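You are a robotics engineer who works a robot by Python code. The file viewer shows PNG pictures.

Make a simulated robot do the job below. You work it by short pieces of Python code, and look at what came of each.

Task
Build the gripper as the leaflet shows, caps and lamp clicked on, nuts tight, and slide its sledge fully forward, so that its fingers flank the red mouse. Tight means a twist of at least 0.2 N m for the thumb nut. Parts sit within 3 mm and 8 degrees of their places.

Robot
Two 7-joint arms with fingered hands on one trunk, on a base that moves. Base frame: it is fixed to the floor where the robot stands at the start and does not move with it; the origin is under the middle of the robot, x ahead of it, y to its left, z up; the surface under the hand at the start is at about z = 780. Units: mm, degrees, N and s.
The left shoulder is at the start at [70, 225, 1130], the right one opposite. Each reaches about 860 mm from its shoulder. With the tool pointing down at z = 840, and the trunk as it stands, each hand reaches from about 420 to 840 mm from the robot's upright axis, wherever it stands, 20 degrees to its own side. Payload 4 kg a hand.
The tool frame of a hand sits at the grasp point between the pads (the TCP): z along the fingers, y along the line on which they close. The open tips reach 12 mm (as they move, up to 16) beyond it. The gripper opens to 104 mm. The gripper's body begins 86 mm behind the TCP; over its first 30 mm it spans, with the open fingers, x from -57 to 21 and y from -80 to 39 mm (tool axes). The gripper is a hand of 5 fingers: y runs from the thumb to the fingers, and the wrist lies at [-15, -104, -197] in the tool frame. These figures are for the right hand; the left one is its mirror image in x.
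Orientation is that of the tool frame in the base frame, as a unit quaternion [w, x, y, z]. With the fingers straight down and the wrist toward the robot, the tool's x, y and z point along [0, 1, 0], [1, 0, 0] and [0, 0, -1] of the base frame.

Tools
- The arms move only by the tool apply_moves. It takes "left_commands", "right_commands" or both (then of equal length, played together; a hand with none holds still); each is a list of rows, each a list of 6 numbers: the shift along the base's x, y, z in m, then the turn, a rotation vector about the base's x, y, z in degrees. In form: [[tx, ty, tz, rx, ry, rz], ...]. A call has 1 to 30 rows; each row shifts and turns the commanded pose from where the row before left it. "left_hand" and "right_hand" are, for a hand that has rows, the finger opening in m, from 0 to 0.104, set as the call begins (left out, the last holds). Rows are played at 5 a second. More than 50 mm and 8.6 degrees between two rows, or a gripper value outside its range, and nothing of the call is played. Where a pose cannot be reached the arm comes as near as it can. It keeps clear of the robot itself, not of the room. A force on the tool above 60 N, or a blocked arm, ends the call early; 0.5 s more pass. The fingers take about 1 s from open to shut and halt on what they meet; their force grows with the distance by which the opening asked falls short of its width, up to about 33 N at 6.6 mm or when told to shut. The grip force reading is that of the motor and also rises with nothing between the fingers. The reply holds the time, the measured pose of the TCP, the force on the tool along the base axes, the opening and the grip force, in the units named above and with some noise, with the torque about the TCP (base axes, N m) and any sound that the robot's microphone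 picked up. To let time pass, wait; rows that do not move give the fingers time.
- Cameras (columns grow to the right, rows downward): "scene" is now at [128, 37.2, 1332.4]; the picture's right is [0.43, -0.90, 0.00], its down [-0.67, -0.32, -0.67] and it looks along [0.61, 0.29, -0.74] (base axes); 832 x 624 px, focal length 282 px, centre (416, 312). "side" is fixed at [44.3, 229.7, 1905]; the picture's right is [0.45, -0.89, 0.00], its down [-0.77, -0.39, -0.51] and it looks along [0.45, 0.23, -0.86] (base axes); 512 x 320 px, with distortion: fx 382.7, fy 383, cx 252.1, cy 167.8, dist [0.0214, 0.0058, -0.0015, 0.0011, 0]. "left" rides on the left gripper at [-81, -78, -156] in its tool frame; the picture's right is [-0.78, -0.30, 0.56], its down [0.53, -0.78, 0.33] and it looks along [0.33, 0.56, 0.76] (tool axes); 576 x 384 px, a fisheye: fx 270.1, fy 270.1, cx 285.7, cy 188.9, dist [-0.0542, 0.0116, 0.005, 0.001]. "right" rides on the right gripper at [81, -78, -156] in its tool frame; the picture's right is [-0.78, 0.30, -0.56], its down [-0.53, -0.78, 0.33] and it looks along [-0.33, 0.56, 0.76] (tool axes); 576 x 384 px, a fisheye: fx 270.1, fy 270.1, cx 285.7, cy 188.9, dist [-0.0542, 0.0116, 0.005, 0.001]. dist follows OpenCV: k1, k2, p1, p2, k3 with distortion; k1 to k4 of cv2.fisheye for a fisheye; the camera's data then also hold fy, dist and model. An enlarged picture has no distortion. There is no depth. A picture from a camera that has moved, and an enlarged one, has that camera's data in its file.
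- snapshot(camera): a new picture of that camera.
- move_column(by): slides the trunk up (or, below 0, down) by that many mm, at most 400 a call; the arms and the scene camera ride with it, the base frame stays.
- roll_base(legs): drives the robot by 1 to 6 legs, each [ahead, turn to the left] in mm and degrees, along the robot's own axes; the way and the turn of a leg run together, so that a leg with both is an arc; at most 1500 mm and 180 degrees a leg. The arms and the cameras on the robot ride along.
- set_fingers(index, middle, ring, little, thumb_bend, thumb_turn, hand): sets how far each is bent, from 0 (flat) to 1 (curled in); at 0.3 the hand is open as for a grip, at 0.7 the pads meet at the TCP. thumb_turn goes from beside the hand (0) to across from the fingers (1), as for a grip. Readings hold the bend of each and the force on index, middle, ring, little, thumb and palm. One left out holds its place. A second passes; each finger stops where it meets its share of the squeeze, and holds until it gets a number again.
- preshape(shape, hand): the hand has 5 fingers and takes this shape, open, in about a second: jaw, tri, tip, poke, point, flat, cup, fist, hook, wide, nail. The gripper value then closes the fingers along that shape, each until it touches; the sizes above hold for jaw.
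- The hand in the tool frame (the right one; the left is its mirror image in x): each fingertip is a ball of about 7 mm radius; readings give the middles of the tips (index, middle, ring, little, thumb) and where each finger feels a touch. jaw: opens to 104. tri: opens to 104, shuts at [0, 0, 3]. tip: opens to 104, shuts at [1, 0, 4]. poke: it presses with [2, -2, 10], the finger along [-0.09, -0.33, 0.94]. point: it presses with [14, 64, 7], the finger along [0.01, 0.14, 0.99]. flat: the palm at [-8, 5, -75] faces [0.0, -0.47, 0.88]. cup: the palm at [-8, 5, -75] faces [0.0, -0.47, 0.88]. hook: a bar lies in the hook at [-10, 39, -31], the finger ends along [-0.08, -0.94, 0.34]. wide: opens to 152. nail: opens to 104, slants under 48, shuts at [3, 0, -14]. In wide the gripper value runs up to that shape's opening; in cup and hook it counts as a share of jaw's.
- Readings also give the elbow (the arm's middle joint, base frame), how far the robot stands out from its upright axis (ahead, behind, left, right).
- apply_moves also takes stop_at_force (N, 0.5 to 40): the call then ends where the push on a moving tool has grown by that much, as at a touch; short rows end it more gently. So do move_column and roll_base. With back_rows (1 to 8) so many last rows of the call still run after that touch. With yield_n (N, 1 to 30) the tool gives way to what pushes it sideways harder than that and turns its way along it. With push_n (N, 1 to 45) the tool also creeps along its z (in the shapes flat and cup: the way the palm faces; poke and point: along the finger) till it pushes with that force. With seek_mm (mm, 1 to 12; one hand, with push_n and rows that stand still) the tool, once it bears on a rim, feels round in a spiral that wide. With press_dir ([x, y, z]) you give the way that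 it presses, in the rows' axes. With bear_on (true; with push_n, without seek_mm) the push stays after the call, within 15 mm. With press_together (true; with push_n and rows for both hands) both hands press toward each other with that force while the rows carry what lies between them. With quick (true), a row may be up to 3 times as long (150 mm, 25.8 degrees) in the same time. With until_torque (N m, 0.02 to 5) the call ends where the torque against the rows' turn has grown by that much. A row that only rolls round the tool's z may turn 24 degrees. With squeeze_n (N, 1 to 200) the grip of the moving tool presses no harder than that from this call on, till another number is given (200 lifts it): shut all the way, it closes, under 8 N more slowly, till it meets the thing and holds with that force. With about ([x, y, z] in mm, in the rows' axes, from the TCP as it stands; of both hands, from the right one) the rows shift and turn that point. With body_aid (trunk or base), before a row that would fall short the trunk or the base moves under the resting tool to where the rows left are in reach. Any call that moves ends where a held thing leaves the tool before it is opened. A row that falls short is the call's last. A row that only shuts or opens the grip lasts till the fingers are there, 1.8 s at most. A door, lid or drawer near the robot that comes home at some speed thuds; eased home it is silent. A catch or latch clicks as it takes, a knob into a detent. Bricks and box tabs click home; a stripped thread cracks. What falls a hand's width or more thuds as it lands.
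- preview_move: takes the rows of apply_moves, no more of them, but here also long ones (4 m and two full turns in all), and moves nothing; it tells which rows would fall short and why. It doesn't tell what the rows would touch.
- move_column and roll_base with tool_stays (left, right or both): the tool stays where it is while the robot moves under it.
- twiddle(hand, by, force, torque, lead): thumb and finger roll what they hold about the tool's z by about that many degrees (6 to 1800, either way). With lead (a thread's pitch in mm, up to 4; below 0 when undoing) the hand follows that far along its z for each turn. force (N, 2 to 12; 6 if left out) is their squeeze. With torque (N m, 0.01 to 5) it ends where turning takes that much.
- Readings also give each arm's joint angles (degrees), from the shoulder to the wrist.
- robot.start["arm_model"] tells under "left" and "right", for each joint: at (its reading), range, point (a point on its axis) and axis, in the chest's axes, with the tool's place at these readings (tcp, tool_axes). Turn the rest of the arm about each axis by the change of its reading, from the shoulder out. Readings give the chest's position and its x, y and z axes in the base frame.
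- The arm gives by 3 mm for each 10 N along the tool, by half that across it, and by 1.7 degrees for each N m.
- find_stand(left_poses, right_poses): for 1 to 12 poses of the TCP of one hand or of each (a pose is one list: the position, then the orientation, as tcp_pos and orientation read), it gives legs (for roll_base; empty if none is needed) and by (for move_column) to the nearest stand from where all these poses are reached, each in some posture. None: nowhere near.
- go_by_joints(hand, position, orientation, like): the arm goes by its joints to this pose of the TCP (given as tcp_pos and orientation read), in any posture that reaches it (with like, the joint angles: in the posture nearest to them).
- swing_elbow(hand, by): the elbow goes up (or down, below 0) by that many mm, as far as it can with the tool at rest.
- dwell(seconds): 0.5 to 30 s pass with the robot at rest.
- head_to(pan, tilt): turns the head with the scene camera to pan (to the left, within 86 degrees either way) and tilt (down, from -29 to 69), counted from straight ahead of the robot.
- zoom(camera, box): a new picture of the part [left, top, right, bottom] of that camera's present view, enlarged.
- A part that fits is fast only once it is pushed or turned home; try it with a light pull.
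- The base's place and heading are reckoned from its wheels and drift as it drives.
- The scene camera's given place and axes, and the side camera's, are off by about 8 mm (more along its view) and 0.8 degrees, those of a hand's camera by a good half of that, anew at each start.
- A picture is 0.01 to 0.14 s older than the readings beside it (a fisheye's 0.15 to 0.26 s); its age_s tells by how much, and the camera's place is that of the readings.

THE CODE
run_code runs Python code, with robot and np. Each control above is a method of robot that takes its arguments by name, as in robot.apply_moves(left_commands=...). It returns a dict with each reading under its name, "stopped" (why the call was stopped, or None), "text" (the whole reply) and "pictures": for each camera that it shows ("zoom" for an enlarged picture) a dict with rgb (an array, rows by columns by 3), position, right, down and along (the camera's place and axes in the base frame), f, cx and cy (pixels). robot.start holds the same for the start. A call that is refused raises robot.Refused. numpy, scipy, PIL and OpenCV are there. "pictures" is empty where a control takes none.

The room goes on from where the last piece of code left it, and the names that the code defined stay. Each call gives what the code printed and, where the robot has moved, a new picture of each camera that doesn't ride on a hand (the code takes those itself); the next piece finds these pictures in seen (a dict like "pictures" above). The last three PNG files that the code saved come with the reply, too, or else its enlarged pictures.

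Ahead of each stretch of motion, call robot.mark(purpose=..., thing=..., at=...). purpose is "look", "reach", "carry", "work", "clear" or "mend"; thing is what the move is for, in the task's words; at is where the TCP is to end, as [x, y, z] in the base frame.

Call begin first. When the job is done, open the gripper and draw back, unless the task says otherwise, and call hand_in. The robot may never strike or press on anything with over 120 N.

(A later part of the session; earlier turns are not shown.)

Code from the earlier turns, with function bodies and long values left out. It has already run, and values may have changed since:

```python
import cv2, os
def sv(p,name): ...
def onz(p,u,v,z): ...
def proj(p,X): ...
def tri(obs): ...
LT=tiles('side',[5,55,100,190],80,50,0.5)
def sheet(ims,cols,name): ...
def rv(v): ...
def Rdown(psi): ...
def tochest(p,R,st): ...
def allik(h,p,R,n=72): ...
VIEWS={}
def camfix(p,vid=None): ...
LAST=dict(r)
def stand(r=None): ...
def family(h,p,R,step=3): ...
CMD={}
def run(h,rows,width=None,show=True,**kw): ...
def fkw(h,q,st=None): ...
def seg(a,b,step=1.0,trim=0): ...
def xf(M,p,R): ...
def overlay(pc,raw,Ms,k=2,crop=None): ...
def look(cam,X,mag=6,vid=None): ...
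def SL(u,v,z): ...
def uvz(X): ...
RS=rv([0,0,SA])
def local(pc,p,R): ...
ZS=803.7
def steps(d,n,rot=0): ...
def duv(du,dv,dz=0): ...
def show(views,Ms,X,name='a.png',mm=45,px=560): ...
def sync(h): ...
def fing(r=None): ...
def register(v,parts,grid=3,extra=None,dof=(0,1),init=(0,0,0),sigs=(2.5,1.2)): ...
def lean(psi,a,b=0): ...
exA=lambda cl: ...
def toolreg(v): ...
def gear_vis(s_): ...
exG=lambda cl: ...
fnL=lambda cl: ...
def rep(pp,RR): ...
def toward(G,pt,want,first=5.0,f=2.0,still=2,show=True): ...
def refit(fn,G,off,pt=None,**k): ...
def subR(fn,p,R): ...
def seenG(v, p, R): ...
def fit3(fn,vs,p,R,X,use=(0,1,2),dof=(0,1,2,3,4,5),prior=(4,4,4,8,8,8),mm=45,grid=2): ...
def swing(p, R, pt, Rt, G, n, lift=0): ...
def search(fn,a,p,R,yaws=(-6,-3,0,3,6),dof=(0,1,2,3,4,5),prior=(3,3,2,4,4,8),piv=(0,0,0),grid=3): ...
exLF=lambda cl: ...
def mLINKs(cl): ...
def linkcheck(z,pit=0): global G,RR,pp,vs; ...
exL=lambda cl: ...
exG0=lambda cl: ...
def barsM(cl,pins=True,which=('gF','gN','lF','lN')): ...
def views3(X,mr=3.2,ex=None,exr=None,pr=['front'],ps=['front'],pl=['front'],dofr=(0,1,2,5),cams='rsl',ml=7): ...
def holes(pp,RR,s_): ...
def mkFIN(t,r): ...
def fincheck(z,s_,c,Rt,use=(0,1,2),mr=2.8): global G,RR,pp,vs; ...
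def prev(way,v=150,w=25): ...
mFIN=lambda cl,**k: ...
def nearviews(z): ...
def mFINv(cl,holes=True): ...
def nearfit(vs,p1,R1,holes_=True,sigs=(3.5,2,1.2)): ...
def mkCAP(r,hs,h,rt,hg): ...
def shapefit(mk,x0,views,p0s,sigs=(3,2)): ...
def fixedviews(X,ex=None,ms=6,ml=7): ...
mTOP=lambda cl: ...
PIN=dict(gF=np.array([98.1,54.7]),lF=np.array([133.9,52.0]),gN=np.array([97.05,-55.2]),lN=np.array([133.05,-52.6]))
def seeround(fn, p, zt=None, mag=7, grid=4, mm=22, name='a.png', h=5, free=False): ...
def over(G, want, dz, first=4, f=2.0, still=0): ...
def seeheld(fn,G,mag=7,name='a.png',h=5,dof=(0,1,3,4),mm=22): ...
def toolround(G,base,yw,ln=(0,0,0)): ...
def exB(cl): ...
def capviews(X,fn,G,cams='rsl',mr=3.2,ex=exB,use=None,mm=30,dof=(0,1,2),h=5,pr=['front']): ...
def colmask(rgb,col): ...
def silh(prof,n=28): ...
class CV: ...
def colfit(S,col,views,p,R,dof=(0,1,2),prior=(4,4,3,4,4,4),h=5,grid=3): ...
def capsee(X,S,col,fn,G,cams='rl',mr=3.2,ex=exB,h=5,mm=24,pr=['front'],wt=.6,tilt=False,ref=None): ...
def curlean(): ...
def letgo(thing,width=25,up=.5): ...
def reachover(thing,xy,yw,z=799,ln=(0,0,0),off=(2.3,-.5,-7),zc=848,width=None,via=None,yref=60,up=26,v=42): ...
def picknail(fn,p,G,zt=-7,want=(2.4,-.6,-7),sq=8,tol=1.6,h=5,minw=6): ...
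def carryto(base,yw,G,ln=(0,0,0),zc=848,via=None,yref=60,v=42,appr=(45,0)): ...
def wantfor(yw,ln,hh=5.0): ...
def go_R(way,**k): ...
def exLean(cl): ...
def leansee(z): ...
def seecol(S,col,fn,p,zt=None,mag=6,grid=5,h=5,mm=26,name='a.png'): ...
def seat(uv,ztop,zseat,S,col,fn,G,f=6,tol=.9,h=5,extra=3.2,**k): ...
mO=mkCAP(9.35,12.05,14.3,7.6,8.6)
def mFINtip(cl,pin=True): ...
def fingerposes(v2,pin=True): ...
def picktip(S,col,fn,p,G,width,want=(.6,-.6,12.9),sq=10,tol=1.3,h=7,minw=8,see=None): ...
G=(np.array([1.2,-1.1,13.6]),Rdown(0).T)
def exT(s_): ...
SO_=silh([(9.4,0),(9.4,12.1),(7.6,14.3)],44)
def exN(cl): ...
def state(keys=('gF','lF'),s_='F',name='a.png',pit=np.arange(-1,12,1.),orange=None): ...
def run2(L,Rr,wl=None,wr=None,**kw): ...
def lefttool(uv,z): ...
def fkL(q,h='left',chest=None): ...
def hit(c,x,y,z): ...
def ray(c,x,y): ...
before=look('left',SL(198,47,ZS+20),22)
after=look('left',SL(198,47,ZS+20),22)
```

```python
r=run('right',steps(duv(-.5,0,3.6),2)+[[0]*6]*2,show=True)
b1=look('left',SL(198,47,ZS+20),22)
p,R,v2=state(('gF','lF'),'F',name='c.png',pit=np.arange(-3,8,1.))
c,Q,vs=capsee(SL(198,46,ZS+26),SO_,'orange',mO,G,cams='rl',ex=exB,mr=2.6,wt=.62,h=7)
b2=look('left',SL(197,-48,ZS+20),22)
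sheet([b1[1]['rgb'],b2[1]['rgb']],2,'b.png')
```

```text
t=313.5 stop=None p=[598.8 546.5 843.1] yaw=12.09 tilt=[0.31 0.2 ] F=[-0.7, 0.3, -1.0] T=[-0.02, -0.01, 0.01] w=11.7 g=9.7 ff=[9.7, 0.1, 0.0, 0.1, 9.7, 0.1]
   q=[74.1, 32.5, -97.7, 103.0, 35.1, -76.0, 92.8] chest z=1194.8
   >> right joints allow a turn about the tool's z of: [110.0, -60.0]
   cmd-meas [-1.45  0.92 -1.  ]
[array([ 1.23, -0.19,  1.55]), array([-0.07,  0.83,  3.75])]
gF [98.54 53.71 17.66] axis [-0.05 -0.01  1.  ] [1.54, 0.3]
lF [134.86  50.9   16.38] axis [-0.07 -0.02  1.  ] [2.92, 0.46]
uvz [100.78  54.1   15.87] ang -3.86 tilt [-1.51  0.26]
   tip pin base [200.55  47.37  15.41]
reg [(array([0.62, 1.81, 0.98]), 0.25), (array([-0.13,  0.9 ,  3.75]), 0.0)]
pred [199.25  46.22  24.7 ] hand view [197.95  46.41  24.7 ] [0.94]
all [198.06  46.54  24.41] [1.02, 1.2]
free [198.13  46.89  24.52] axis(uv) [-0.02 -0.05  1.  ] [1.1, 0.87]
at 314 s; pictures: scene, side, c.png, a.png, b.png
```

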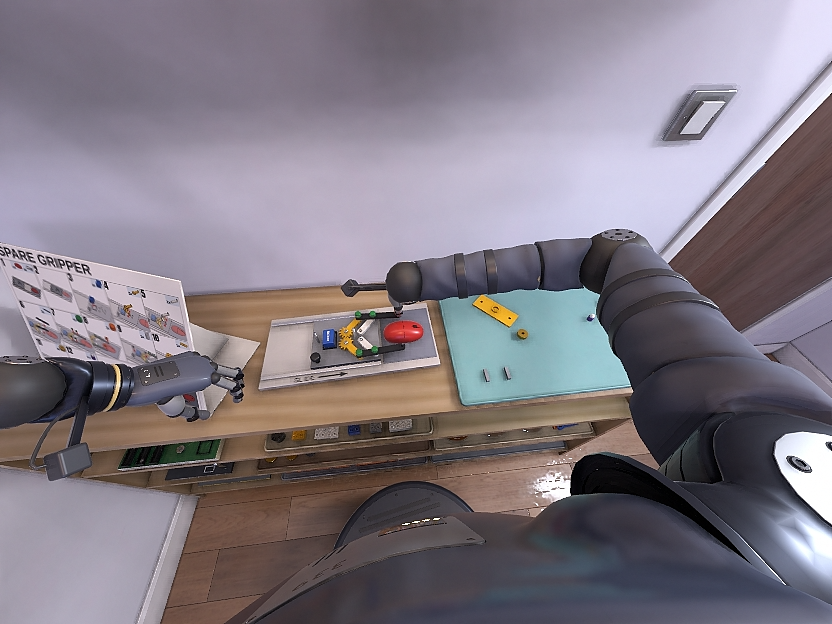

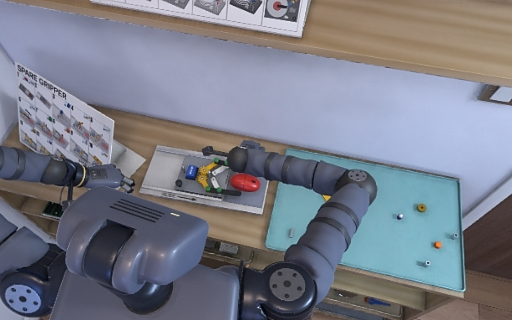

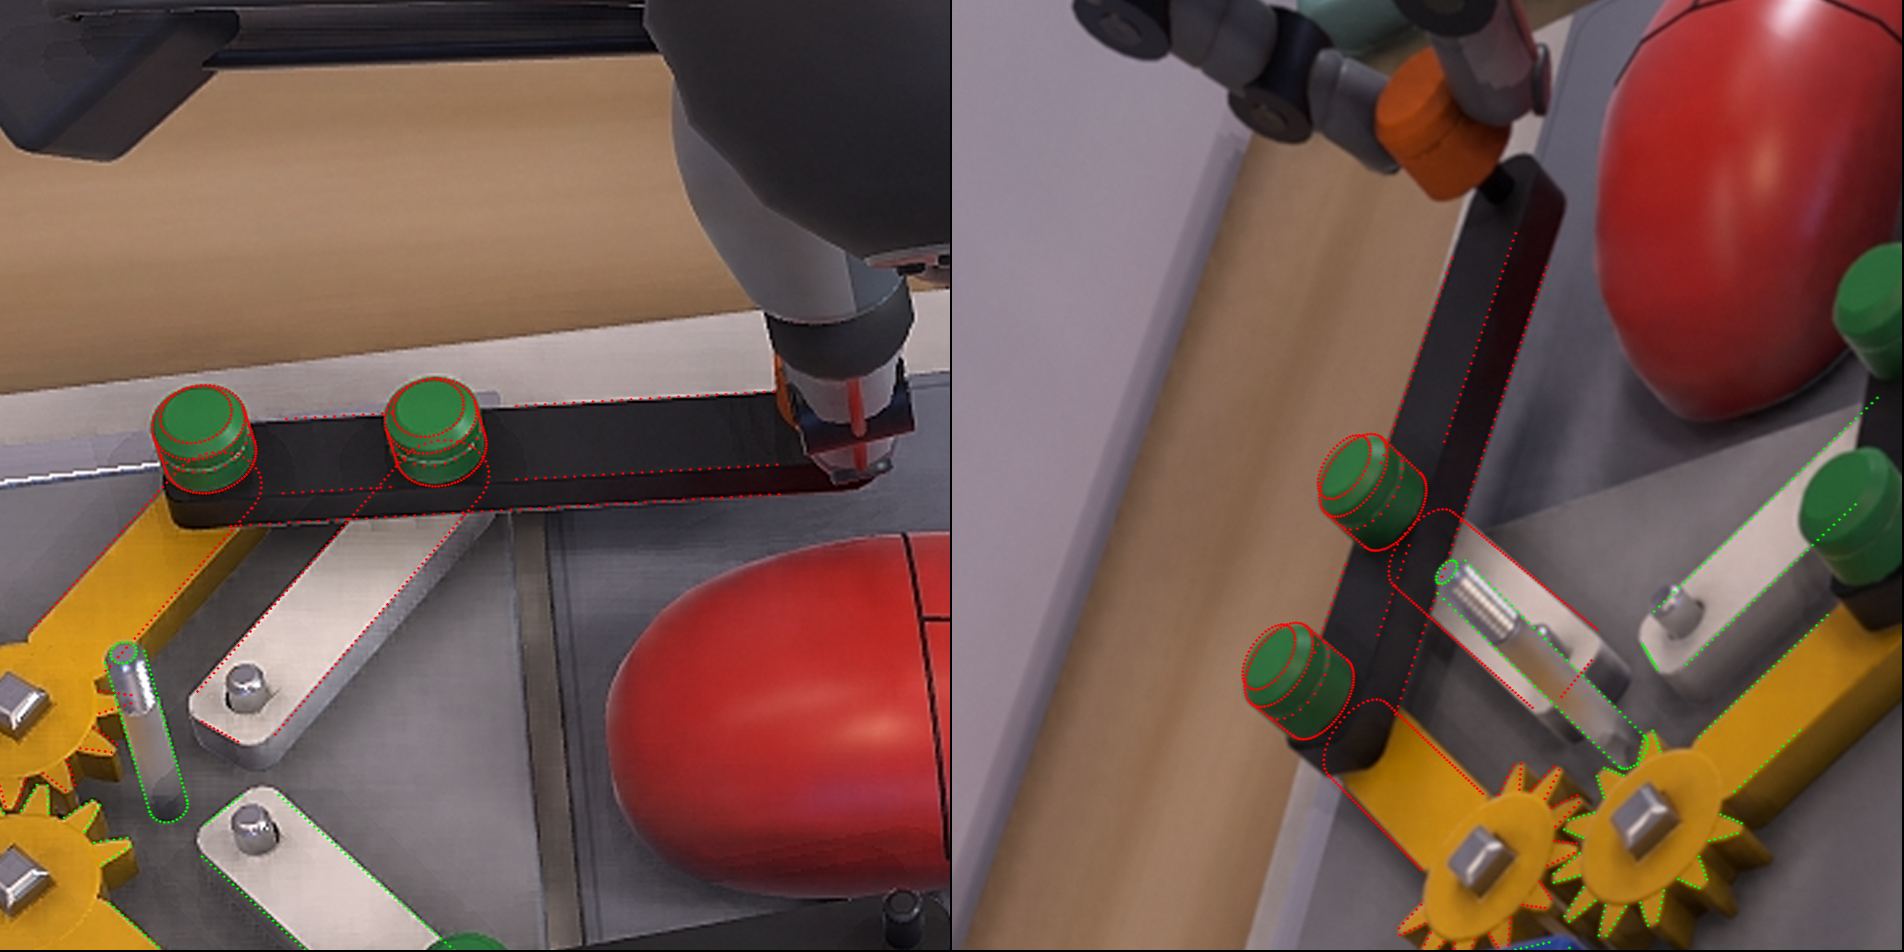

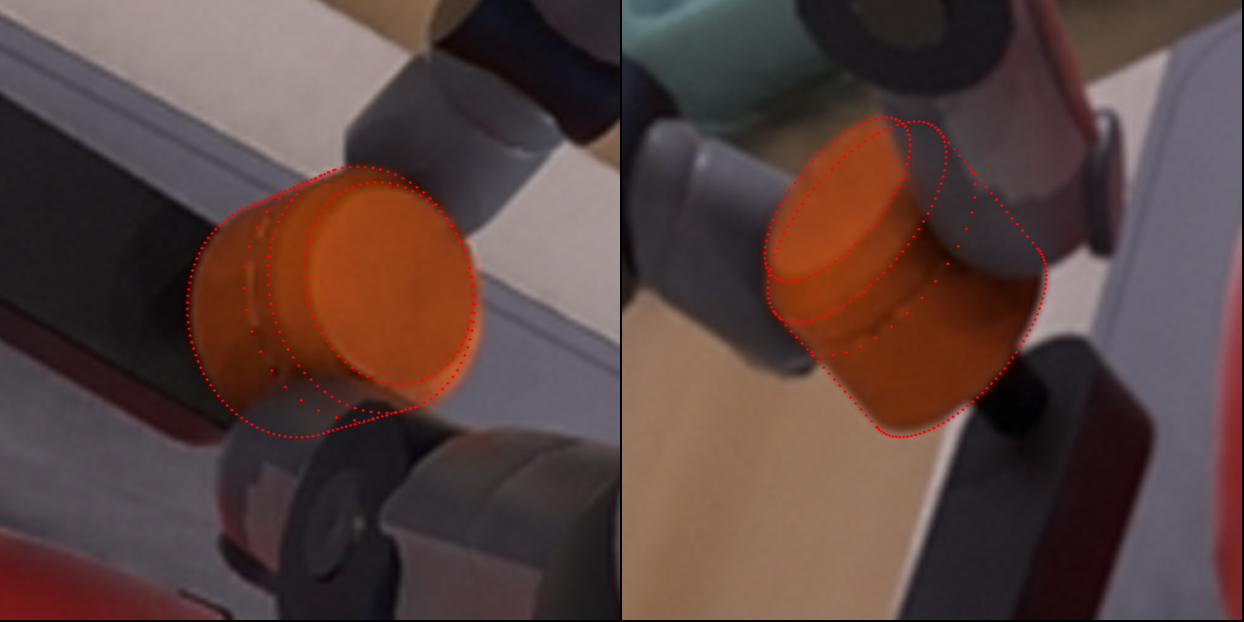

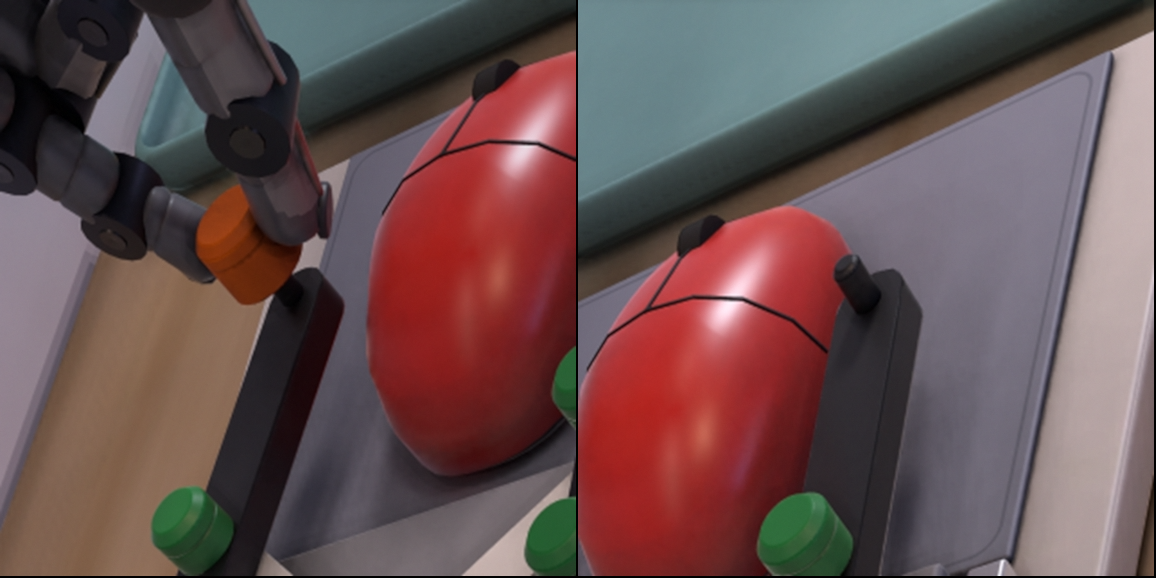

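```python
def avg(cam,X,mag,n=6):
    L=[look(cam,X,mag) for _ in range(n)]; a=L[0]; a[1]['rgb']=np.mean([l[1]['rgb'] for l in L],0).astype(np.uint8); return a
def gam(im,g=.5): return (255*(im/255.)**g).astype(np.uint8)
a=avg('left',SL(198,47,ZS+24),45); b=avg('right',SL(196,47,ZS+22),9); c=avg('scene',SL(198,47,ZS+22),22)
print(a[1]['rgb'].shape,a[1]['f'])
sheet([gam(a[1]['rgb']),gam(b[1]['rgb']),gam(c[1]['rgb'])[24:600,128:704]],3,'a.png')
```

```text
(576, 576, 3) 2148.8
at 314 s; pictures: a.png
```

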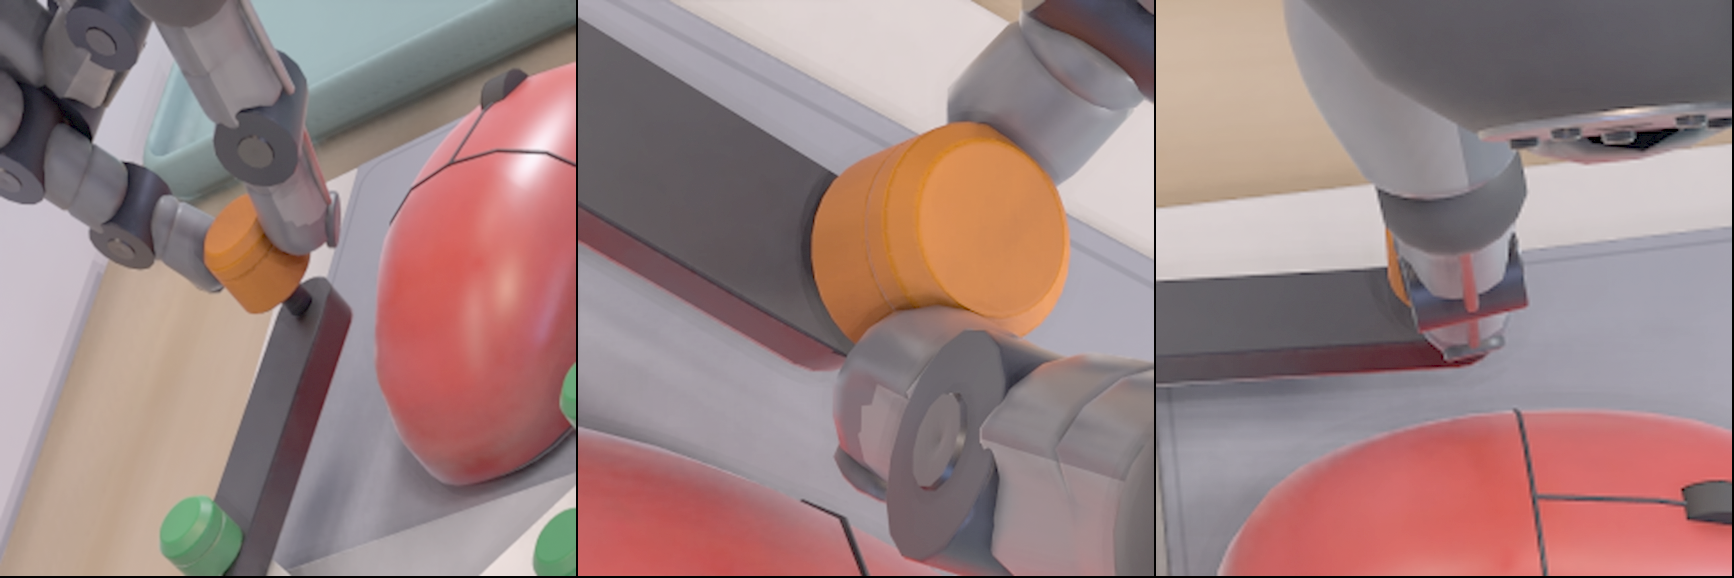

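```python
def fixed_avg(X,ex=None):
    ex=ex or exN
    return [register(avg('scene',X,6,4),['front'],extra=ex,init=(1.1,-.2,1.55),grid=1.5),register(avg('left',X,6,4),['front'],extra=ex,init=(0,.9,3.75),grid=1.5)]
v2=fixed_avg(SL(150,30,ZS+16)); print([v[3] for v in v2])
out,Ms=fingerposes(v2)
vr=register(avg('right',SL(160,28,ZS+20),2.6,4),['front'],extra=exB,dof=(0,1,2,5),init=(0,1,1.5),grid=3.5); print(vr[3:])
q,Q,c=colfit(SO_,'orange',[vr,v2[1]],SL(198.1,46.6,ZS+24.4),np.eye(3),dof=(0,1,2,3,4),h=7,grid=1); print(uvz(q)-[0,0,ZS],RS.T@Q[:,2],c)
ax=seg([0,0,-10],[0,0,15],.5)
vs=[v2[1],vr,v2[0]]; p,R=out['F']
ims=[]
for v in vs:
    raw=dict(v[1]); raw['rgb']=gam(raw['rgb']); X=SL(198,47,ZS+22); e=np.cross(X-v[0]['position'],[0,0,1]); sc=np.linalg.norm(proj(v[0],X+e/np.linalg.norm(e))-proj(v[0],X))
    ims.append(overlay(v[0],raw,[xf(np.vstack([mO(local(v[0],q,Q)),ax]),q,Q),xf(mFINtip(local(v[0],p,R)),p,R)],k=320/20/sc,crop=(X,320)))
sheet(ims,3,'a.png')
```

```text
[array([ 1.23, -0.18,  1.55]), array([-0.17,  0.94,  3.75])]
F uvz [98.41 55.38 14.95] ang -4.96 tilt [-1.28 -0.67]
   tip pin base [198.03  46.74  16.12]
N uvz [ 97.78 -53.83  16.56] ang 3.32 tilt [-0.14  1.  ]
   tip pin base [197.6  -48.05  14.82]
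(array([0.66, 1.95, 0.05]), np.float64(0.29920561581845107))
[198.95  47.31  24.12] [-0.02 -0.05  1.  ] [1.5, 1.0]
at 314 s; pictures: a.png
```

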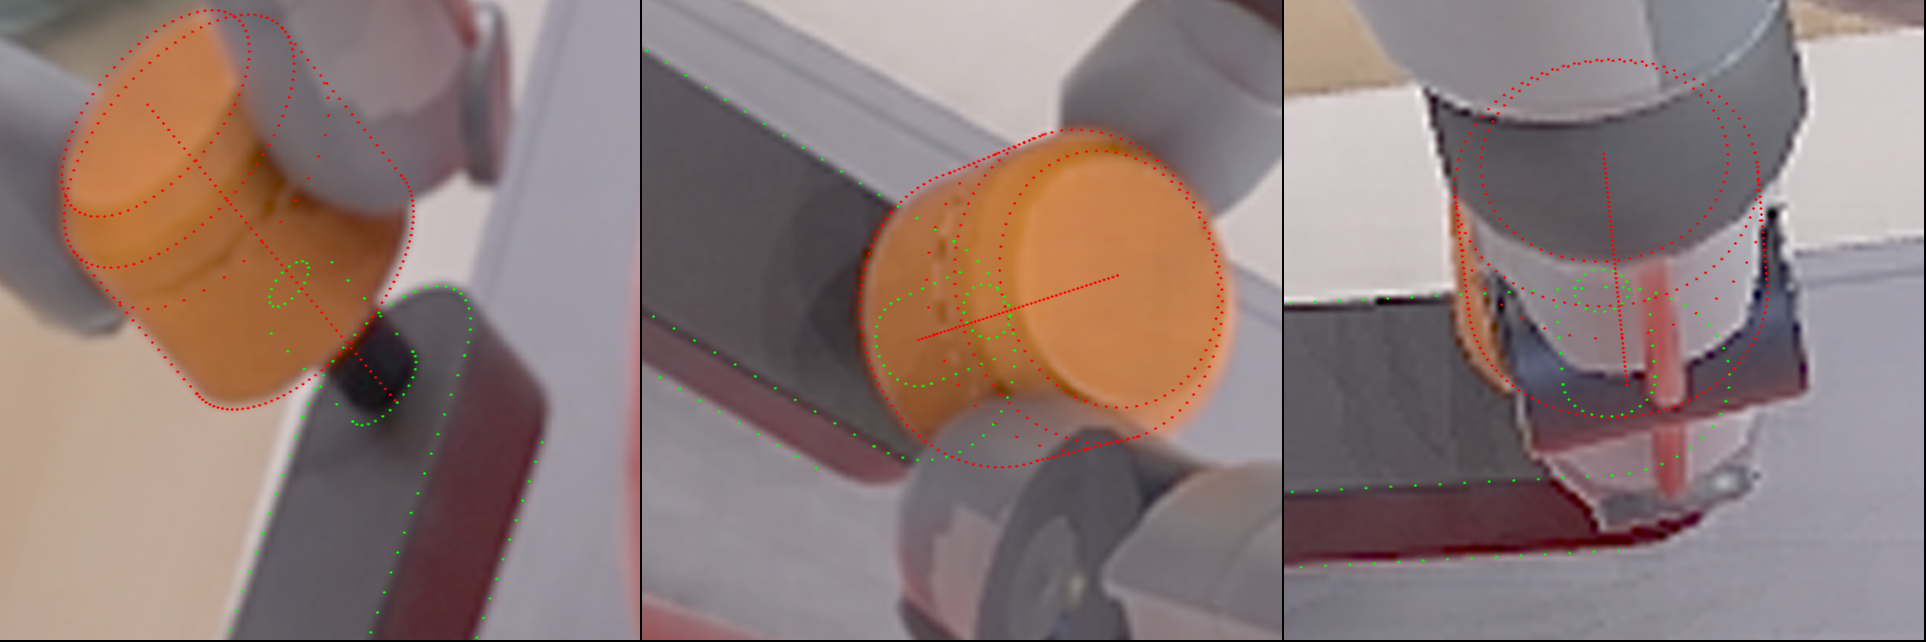

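```python
r=run('right',[[0]*6]*3,width=26); fing()
a=avg('left',SL(170,47,ZS+20),8,2); b=avg('right',SL(190,47,ZS+22),5,2)
sheet([gam(a[1]['rgb'],.7),gam(b[1]['rgb'],.7)],2,'a.png')
```

```text
t=315.3 stop=None p=[598.8 546.5 843. ] yaw=12.09 tilt=[0.31 0.2 ] F=[-0.2, -0.3, 0.0] T=[0.03, -0.02, -0.02] w=23.2 g=0.1 ff=[0.0, 0.0, 0.0, 0.1, 0.0, 0.0]
   q=[74.1, 32.5, -97.7, 103.0, 35.1, -76.0, 92.8] chest z=1194.8
   >> right joints allow a turn about the tool's z of: [110.0, -60.0]
   cmd-meas [-1.45  0.92 -0.9 ]
   tips [[-0.5, 20.6, 4.9], [-7.9, -4.5, -47.7], [-25.3, -8.7, -55.6], [-35.7, -8.0, -61.8], [0.4, -20.8, 3.2]] 
   touch None [0.0, 0.0, 0.0, 0.1, 0.0, 0.0] [0.58, 0.93, 0.95, 0.96, 0.6, 1.0]
at 315 s; pictures: scene, side, a.png
```

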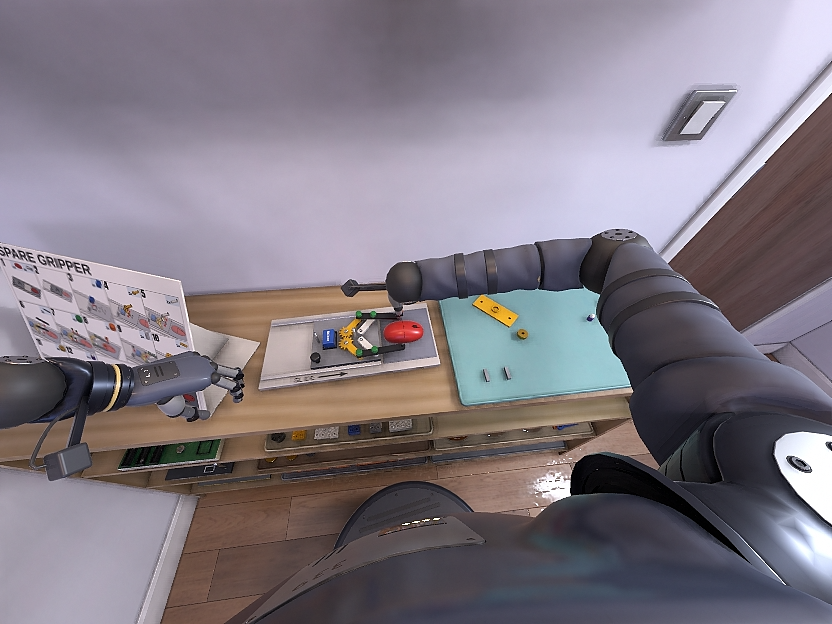

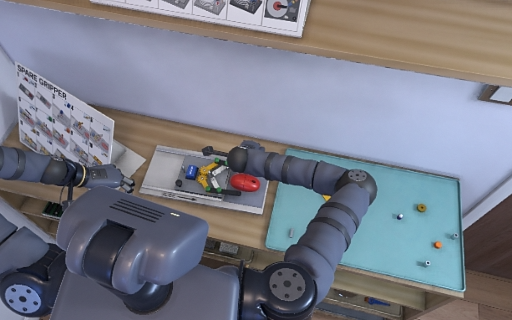

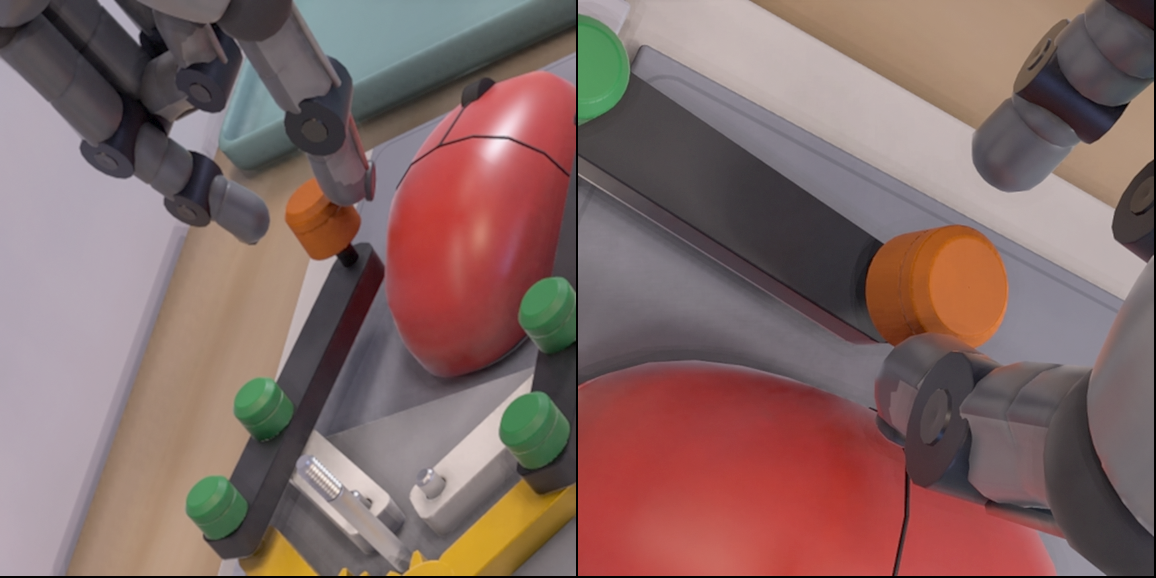

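```python
p,R,v2=state(('gF','lF'),'F',name='c.png',pit=np.arange(-1,9,1.))
vr=register(avg('right',SL(160,28,ZS+20),2.6,3),['front'],extra=exB,dof=(0,1,2,5),init=(0,1,1.5),grid=3.5); print(vr[3:])
q,Q,c=colfit(SO_,'orange',[vr,v2[1]],SL(198.5,43,ZS+19),np.eye(3),dof=(0,1,2,3,4),prior=(5,5,6,10,10,10),h=7,grid=4); print(uvz(q)-[0,0,ZS],RS.T@Q[:,2],c)
vs=[v2[1],vr,v2[0]]; show(vs,[xf(mO(local(v[0],q,Q)),q,Q) for v in vs],q+[0,0,2],mm=22,px=620)
```

```text
[array([ 1.23, -0.19,  1.55]), array([-0.06,  0.84,  3.75])]
gF [100.05  52.43  20.69] axis [ 0.08 -0.05  1.  ] [2.35, 0.33]
lF [136.05  49.69  16.95] axis [ 0.04 -0.05  1.  ] [2.71, 0.53]
uvz [103.85  52.64  20.26] ang -3.64 tilt [2.05 6.82]
   tip pin base [202.94  46.34   8.38]
(array([1.18, 1.91, 0.2 ]), np.float64(-0.04687453841363265))
[201.13  46.2   17.09] [ 0.05 -0.09  0.99] [1.18, 0.76]
at 315 s; pictures: c.png, a.png
```

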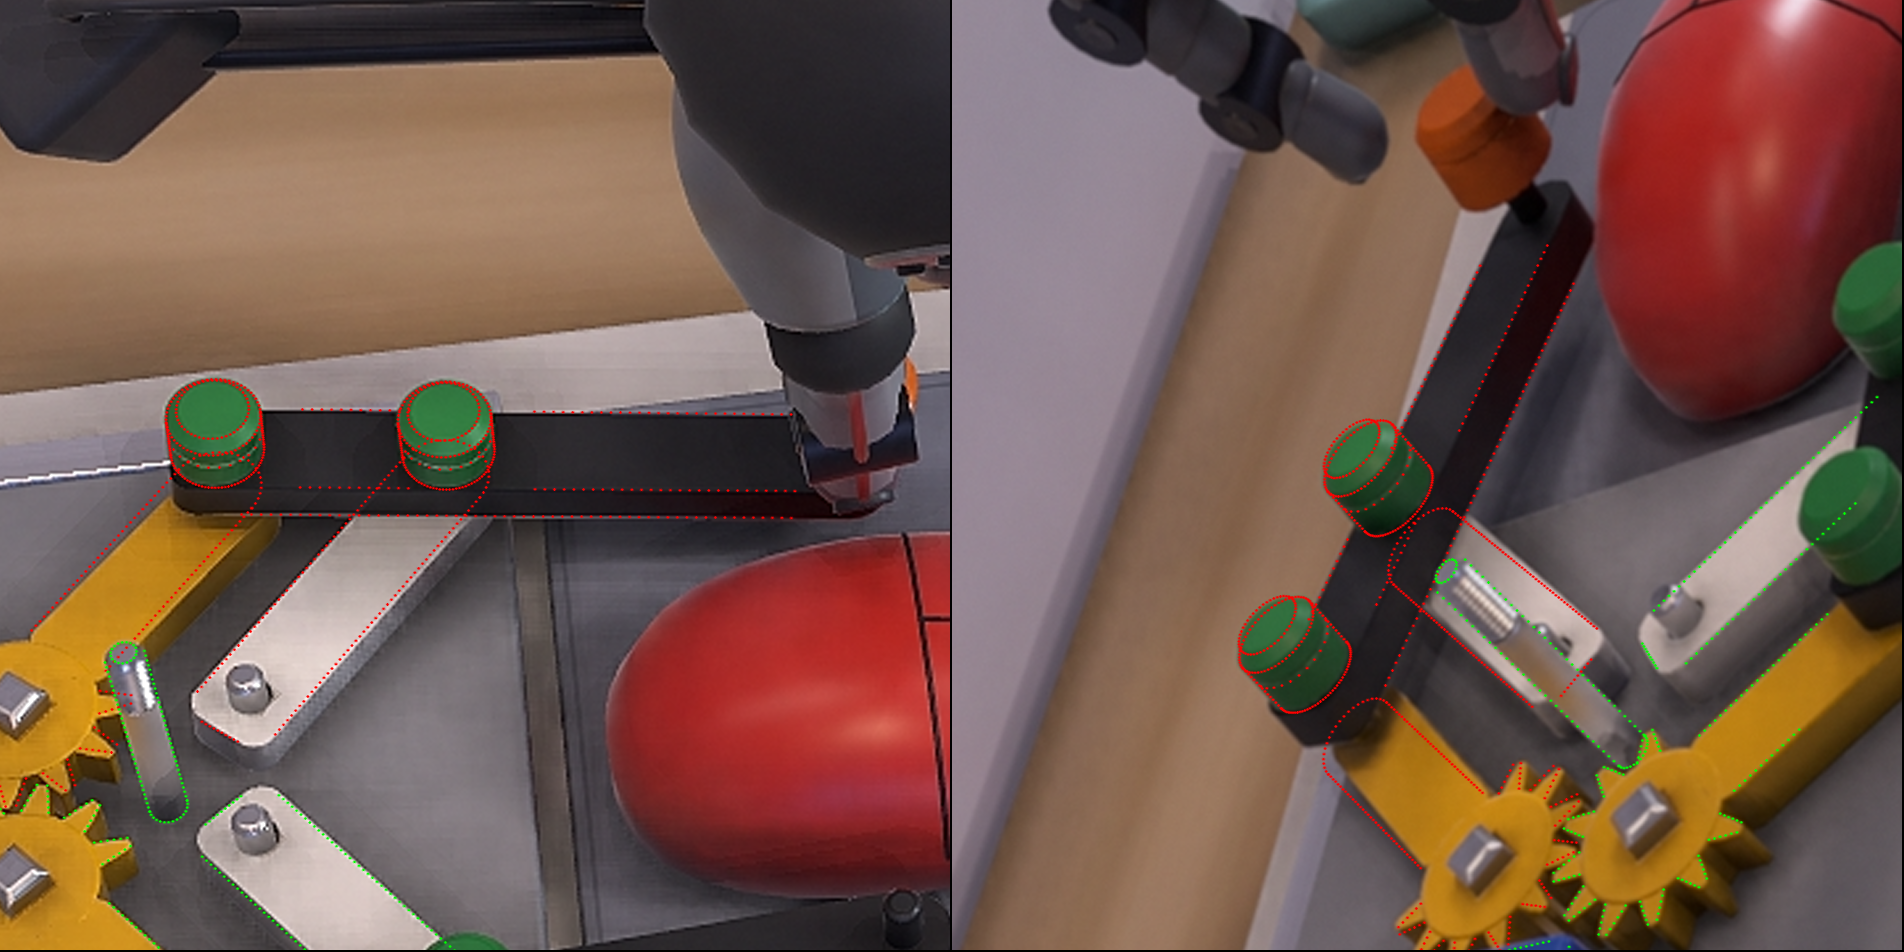

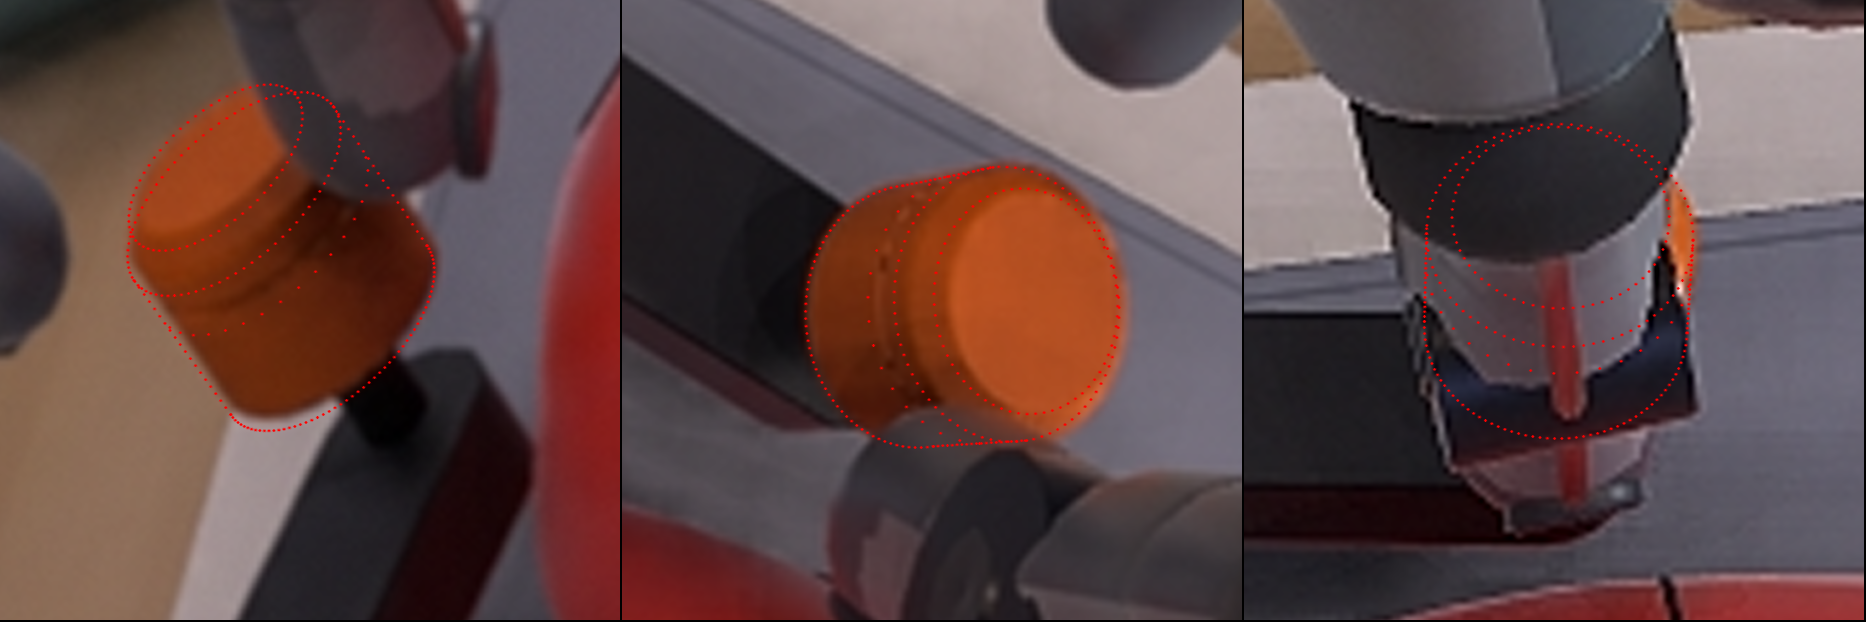

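```python
import os,glob
print(sorted(glob.glob('*.png')))
print([(k,v['cam'],v.get('epoch')) for k,v in VIEWS.items()][:40])
z1=robot.zoom(camera='side',box=[10,75,120,175])['pictures']['zoom']; sv(z1,'a.png')
z2=robot.zoom(camera='scene',box=[80,280,200,370])['pictures']['zoom']; sv(z2,'b.png')
```

```text
['a.png', 'b.png', 'c.png', 'd.png', 'e.png']
[('side0', 'side', 0), ('scene0', 'scene', 0), ('left0', 'left', 0), ('right0', 'right', 0), ('scene1', 'scene', 0), ('scene2', 'scene', 1), ('left2', 'left', 1), ('right2', 'right', 1), ('left3', 'left', 1), ('scene3', 'scene', 1), ('left5', 'left', 1), ('scene5', 'scene', 1), ('left6', 'left', 1), ('scene6', 'scene', 1), ('scene7', 'scene', 1), ('right7', 'right', 1), ('right8', 'right', 1)]
at 315 s; pictures: a.png, b.png
```

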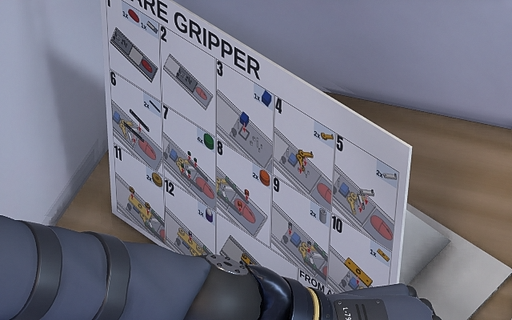

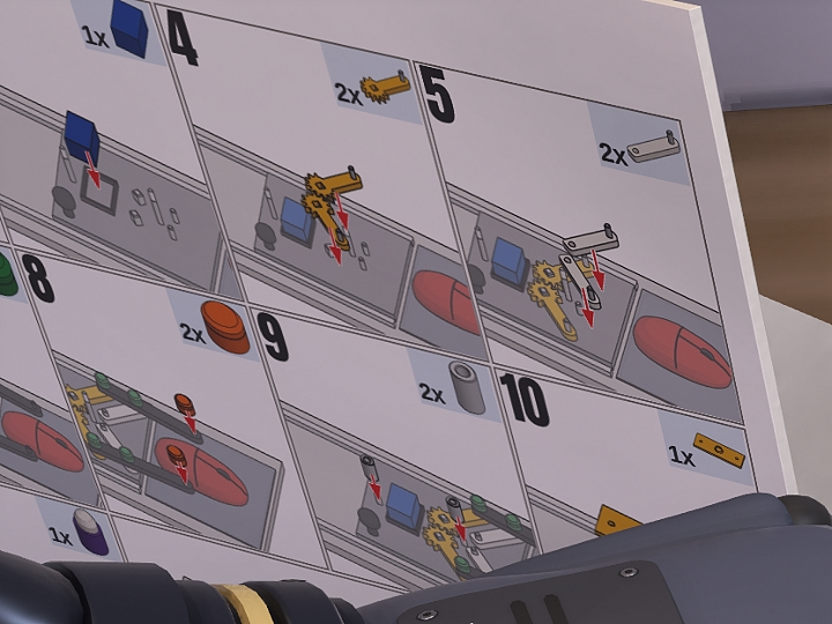

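```python
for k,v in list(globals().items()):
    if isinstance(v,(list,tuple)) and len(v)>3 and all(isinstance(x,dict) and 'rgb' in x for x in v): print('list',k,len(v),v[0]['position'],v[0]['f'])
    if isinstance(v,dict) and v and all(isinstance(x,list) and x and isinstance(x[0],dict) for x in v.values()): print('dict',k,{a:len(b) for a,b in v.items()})
z=robot.zoom(camera='scene',box=[40,335,130,402])['pictures']['zoom']; sv(z,'a.png')
z=robot.zoom(camera='side',box=[45,120,115,165])['pictures']['zoom']; sv(z,'b.png')
```

```text
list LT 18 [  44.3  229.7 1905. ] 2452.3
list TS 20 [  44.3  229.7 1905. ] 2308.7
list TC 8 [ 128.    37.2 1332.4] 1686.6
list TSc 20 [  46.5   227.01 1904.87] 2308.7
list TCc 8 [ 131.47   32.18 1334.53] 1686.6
at 315 s; pictures: a.png, b.png
```

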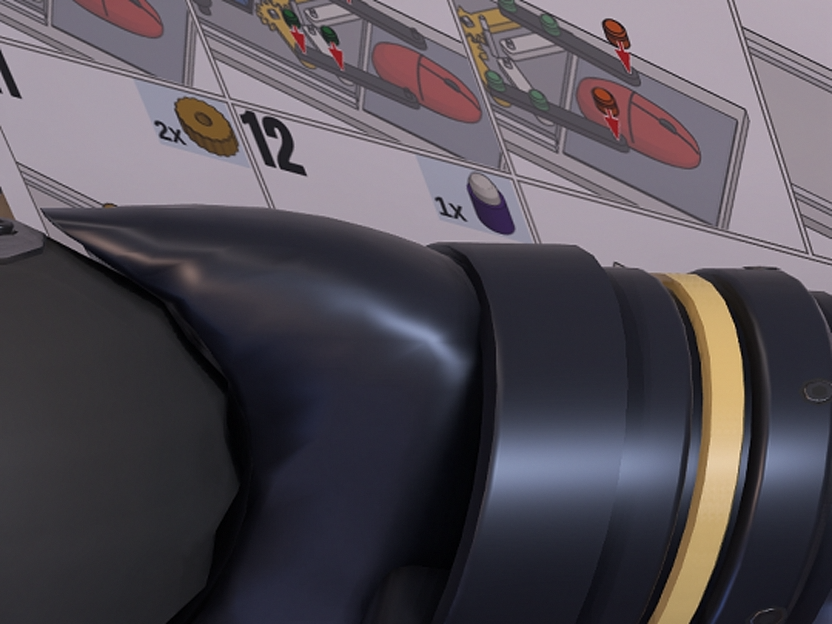

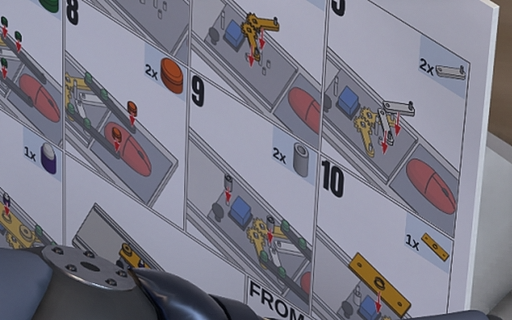

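```python
sheet([cv2.resize(t['rgb'],None,fx=.6,fy=.6) for t in LT],6,'a.png')
```

```text
at 315 s; pictures: a.png
```

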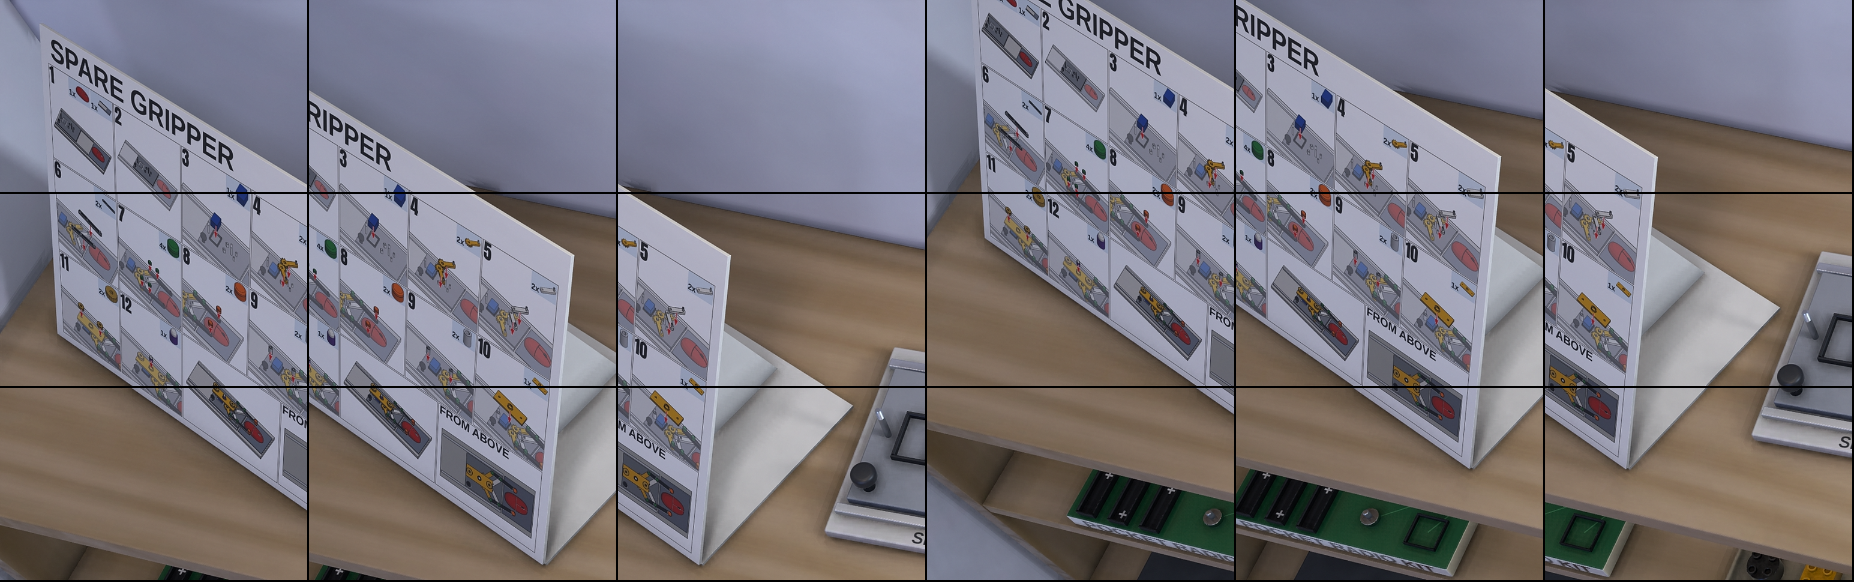

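```python
st=stand(); q0=np.array(LAST['left_joint angles'])
HP=np.array([[0,0,12],[-81,-78,-156],[58,41,-60],[58,-55,-110],[-24,-55,-110],[15,-104,-197],[-24,41,-60]])
# leaflet: plane through its foot corner, top corner and far corner
c0=VIEWS['side0']['base']
sd=robot.snapshot(camera='side')['pictures']['side']; sd['cam']='side'; sc=robot.snapshot(camera='scene')['pictures']['scene']; sc['cam']='scene'
sdc,scc=camfix(sd),camfix(sc)
TR,e=tri([(scc,184,281),(sdc,98,113)]); print('top right',TR,e)
print('foot right',onz(scc,207,417,779))
d=ray(sdc,17,63); TL=sdc['position']+d*(TR[2]-sdc['position'][2])/d[2]; print('top left',TL)
def sols(p,R):
    Q,EE,mg,d=allik('left',*tochest(p,R,st)); return Q[(mg>12)&(EE[:,1]>150)]
def pathinfo(qa,qb,n=25):
    out=[fkw('left',qa+(qb-qa)*t,st) for t in np.linspace(0,1,n)]
    return np.array([o[0] for o in out]),np.array([o[0]+HP@o[1].T for o in out]),np.array([o[2] for o in out])
yL=-74; lnL=lean(yL,0,-17); RL=rv(lnL)@Rdown(yL); tg=lefttool(PIN['gF'],27+15)+duv(-50,-30,50)
for qb in sols(tg,RL)[::2]:
    T,H,P=pathinfo(q0,qb); dev=np.linalg.norm(np.cross(T-T[0],(T[-1]-T[0])/np.linalg.norm(T[-1]-T[0])),axis=1).max()
    print(qb.round(),'dev',int(dev),'zmin',int(H[...,2].min()),'ymax',int(H[...,1].max()),'ymin',int(H[...,1].min()),'xmax',int(H[...,0].max()),'elbow',P[-1,3].round())
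```

```text
top right [ 506.3  1000.45  958.9 ] [20.226511549487537, 20.226511549487387]
foot right [303.02 910.06 779.  ]
top left [ 538.94 1404.88  958.9 ]
[  40.    3.   -9.   75. -115.  103.  111.] dev 120 zmin 871 ymax 1028 ymin 661 xmax 597 elbow [226. 769. 956.]
[  42.    9.  -17.   75. -107.   97.  113.] dev 115 zmin 872 ymax 1027 ymin 661 xmax 597 elbow [217. 798. 963.]
[ 44.  15. -26.  75. -99.  91. 114.] dev 113 zmin 874 ymax 1026 ymin 661 xmax 597 elbow [210. 825. 975.]
[ 47.  20. -35.  75. -91.  84. 115.] dev 114 zmin 875 ymax 1026 ymin 661 xmax 597 elbow [205. 851. 992.]
[ 51.  24. -44.  75. -83.  78. 114.] dev 116 zmin 876 ymax 1026 ymin 661 xmax 597 elbow [ 202.  874. 1012.]
[ 56.  28. -55.  75. -75.  72. 113.] dev 118 zmin 877 ymax 1026 ymin 661 xmax 597 elbow [ 202.  893. 1037.]
[ 62.  31. -65.  75. -66.  66. 111.] dev 121 zmin 877 ymax 1026 ymin 661 xmax 597 elbow [ 203.  908. 1063.]
[ 68.  33. -77.  75. -57.  61. 108.] dev 124 zmin 875 ymax 1026 ymin 661 xmax 597 elbow [ 207.  919. 1092.]
[ 75.  34. -89.  75. -47.  56. 103.] dev 125 zmin 873 ymax 1027 ymin 661 xmax 597 elbow [ 213.  925. 1122.]
[  82.   33. -101.   75.  -36.   52.   97.] dev 124 zmin 868 ymax 1028 ymin 661 xmax 597 elbow [ 221.  926. 1152.]
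[  89.   31. -113.   75.  -23.   49.   90.] dev 122 zmin 863 ymax 1028 ymin 661 xmax 597 elbow [ 230.  922. 1181.]
[  95.   29. -124.   75.  -10.   47.   82.] dev 118 zmin 856 ymax 1025 ymin 661 xmax 597 elbow [ 241.  912. 1209.]
[ 100.   25. -134.   75.    4.   47.   74.] dev 111 zmin 848 ymax 1021 ymin 658 xmax 597 elbow [ 253.  899. 1234.]
[  41.    6.  -13.   75.   69. -100.  -68.] dev 291 zmin 797 ymax 1141 ymin 661 xmax 597 elbow [221. 783. 959.]
[ 43.  12. -21.  75.  77. -94. -66.] dev 280 zmin 796 ymax 1132 ymin 661 xmax 597 elbow [213. 812. 969.]
[ 45.  17. -30.  75.  85. -88. -65.] dev 270 zmin 796 ymax 1125 ymin 661 xmax 597 elbow [207. 838. 983.]
[ 49.  22. -39.  75.  93. -81. -65.] dev 261 zmin 795 ymax 1119 ymin 661 xmax 597 elbow [ 203.  863. 1002.]
[ 53.  26. -49.  75. 101. -75. -66.] dev 252 zmin 793 ymax 1113 ymin 661 xmax 597 elbow [ 202.  884. 1024.]
[ 59.  30. -60.  75. 109. -69. -68.] dev 243 zmin 792 ymax 1108 ymin 661 xmax 597 elbow [ 202.  901. 1050.]
[ 65.  32. -71.  75. 118. -63. -70.] dev 234 zmin 789 ymax 1104 ymin 661 xmax 597 elbow [ 205.  914. 1078.]
[ 72.  33. -83.  75. 128. -58. -74.] dev 224 zmin 784 ymax 1098 ymin 661 xmax 597 elbow [ 210.  923. 1107.]
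[ 79.  34. -95.  75. 139. -54. -80.] dev 214 zmin 778 ymax 1092 ymin 661 xmax 597 elbow [ 217.  926. 1137.]
[  86.   32. -107.   75.  150.  -50.  -86.] dev 203 zmin 770 ymax 1085 ymin 661 xmax 597 elbow [ 225.  924. 1167.]
at 315 s; pictures: none, as the robot has not moved
```

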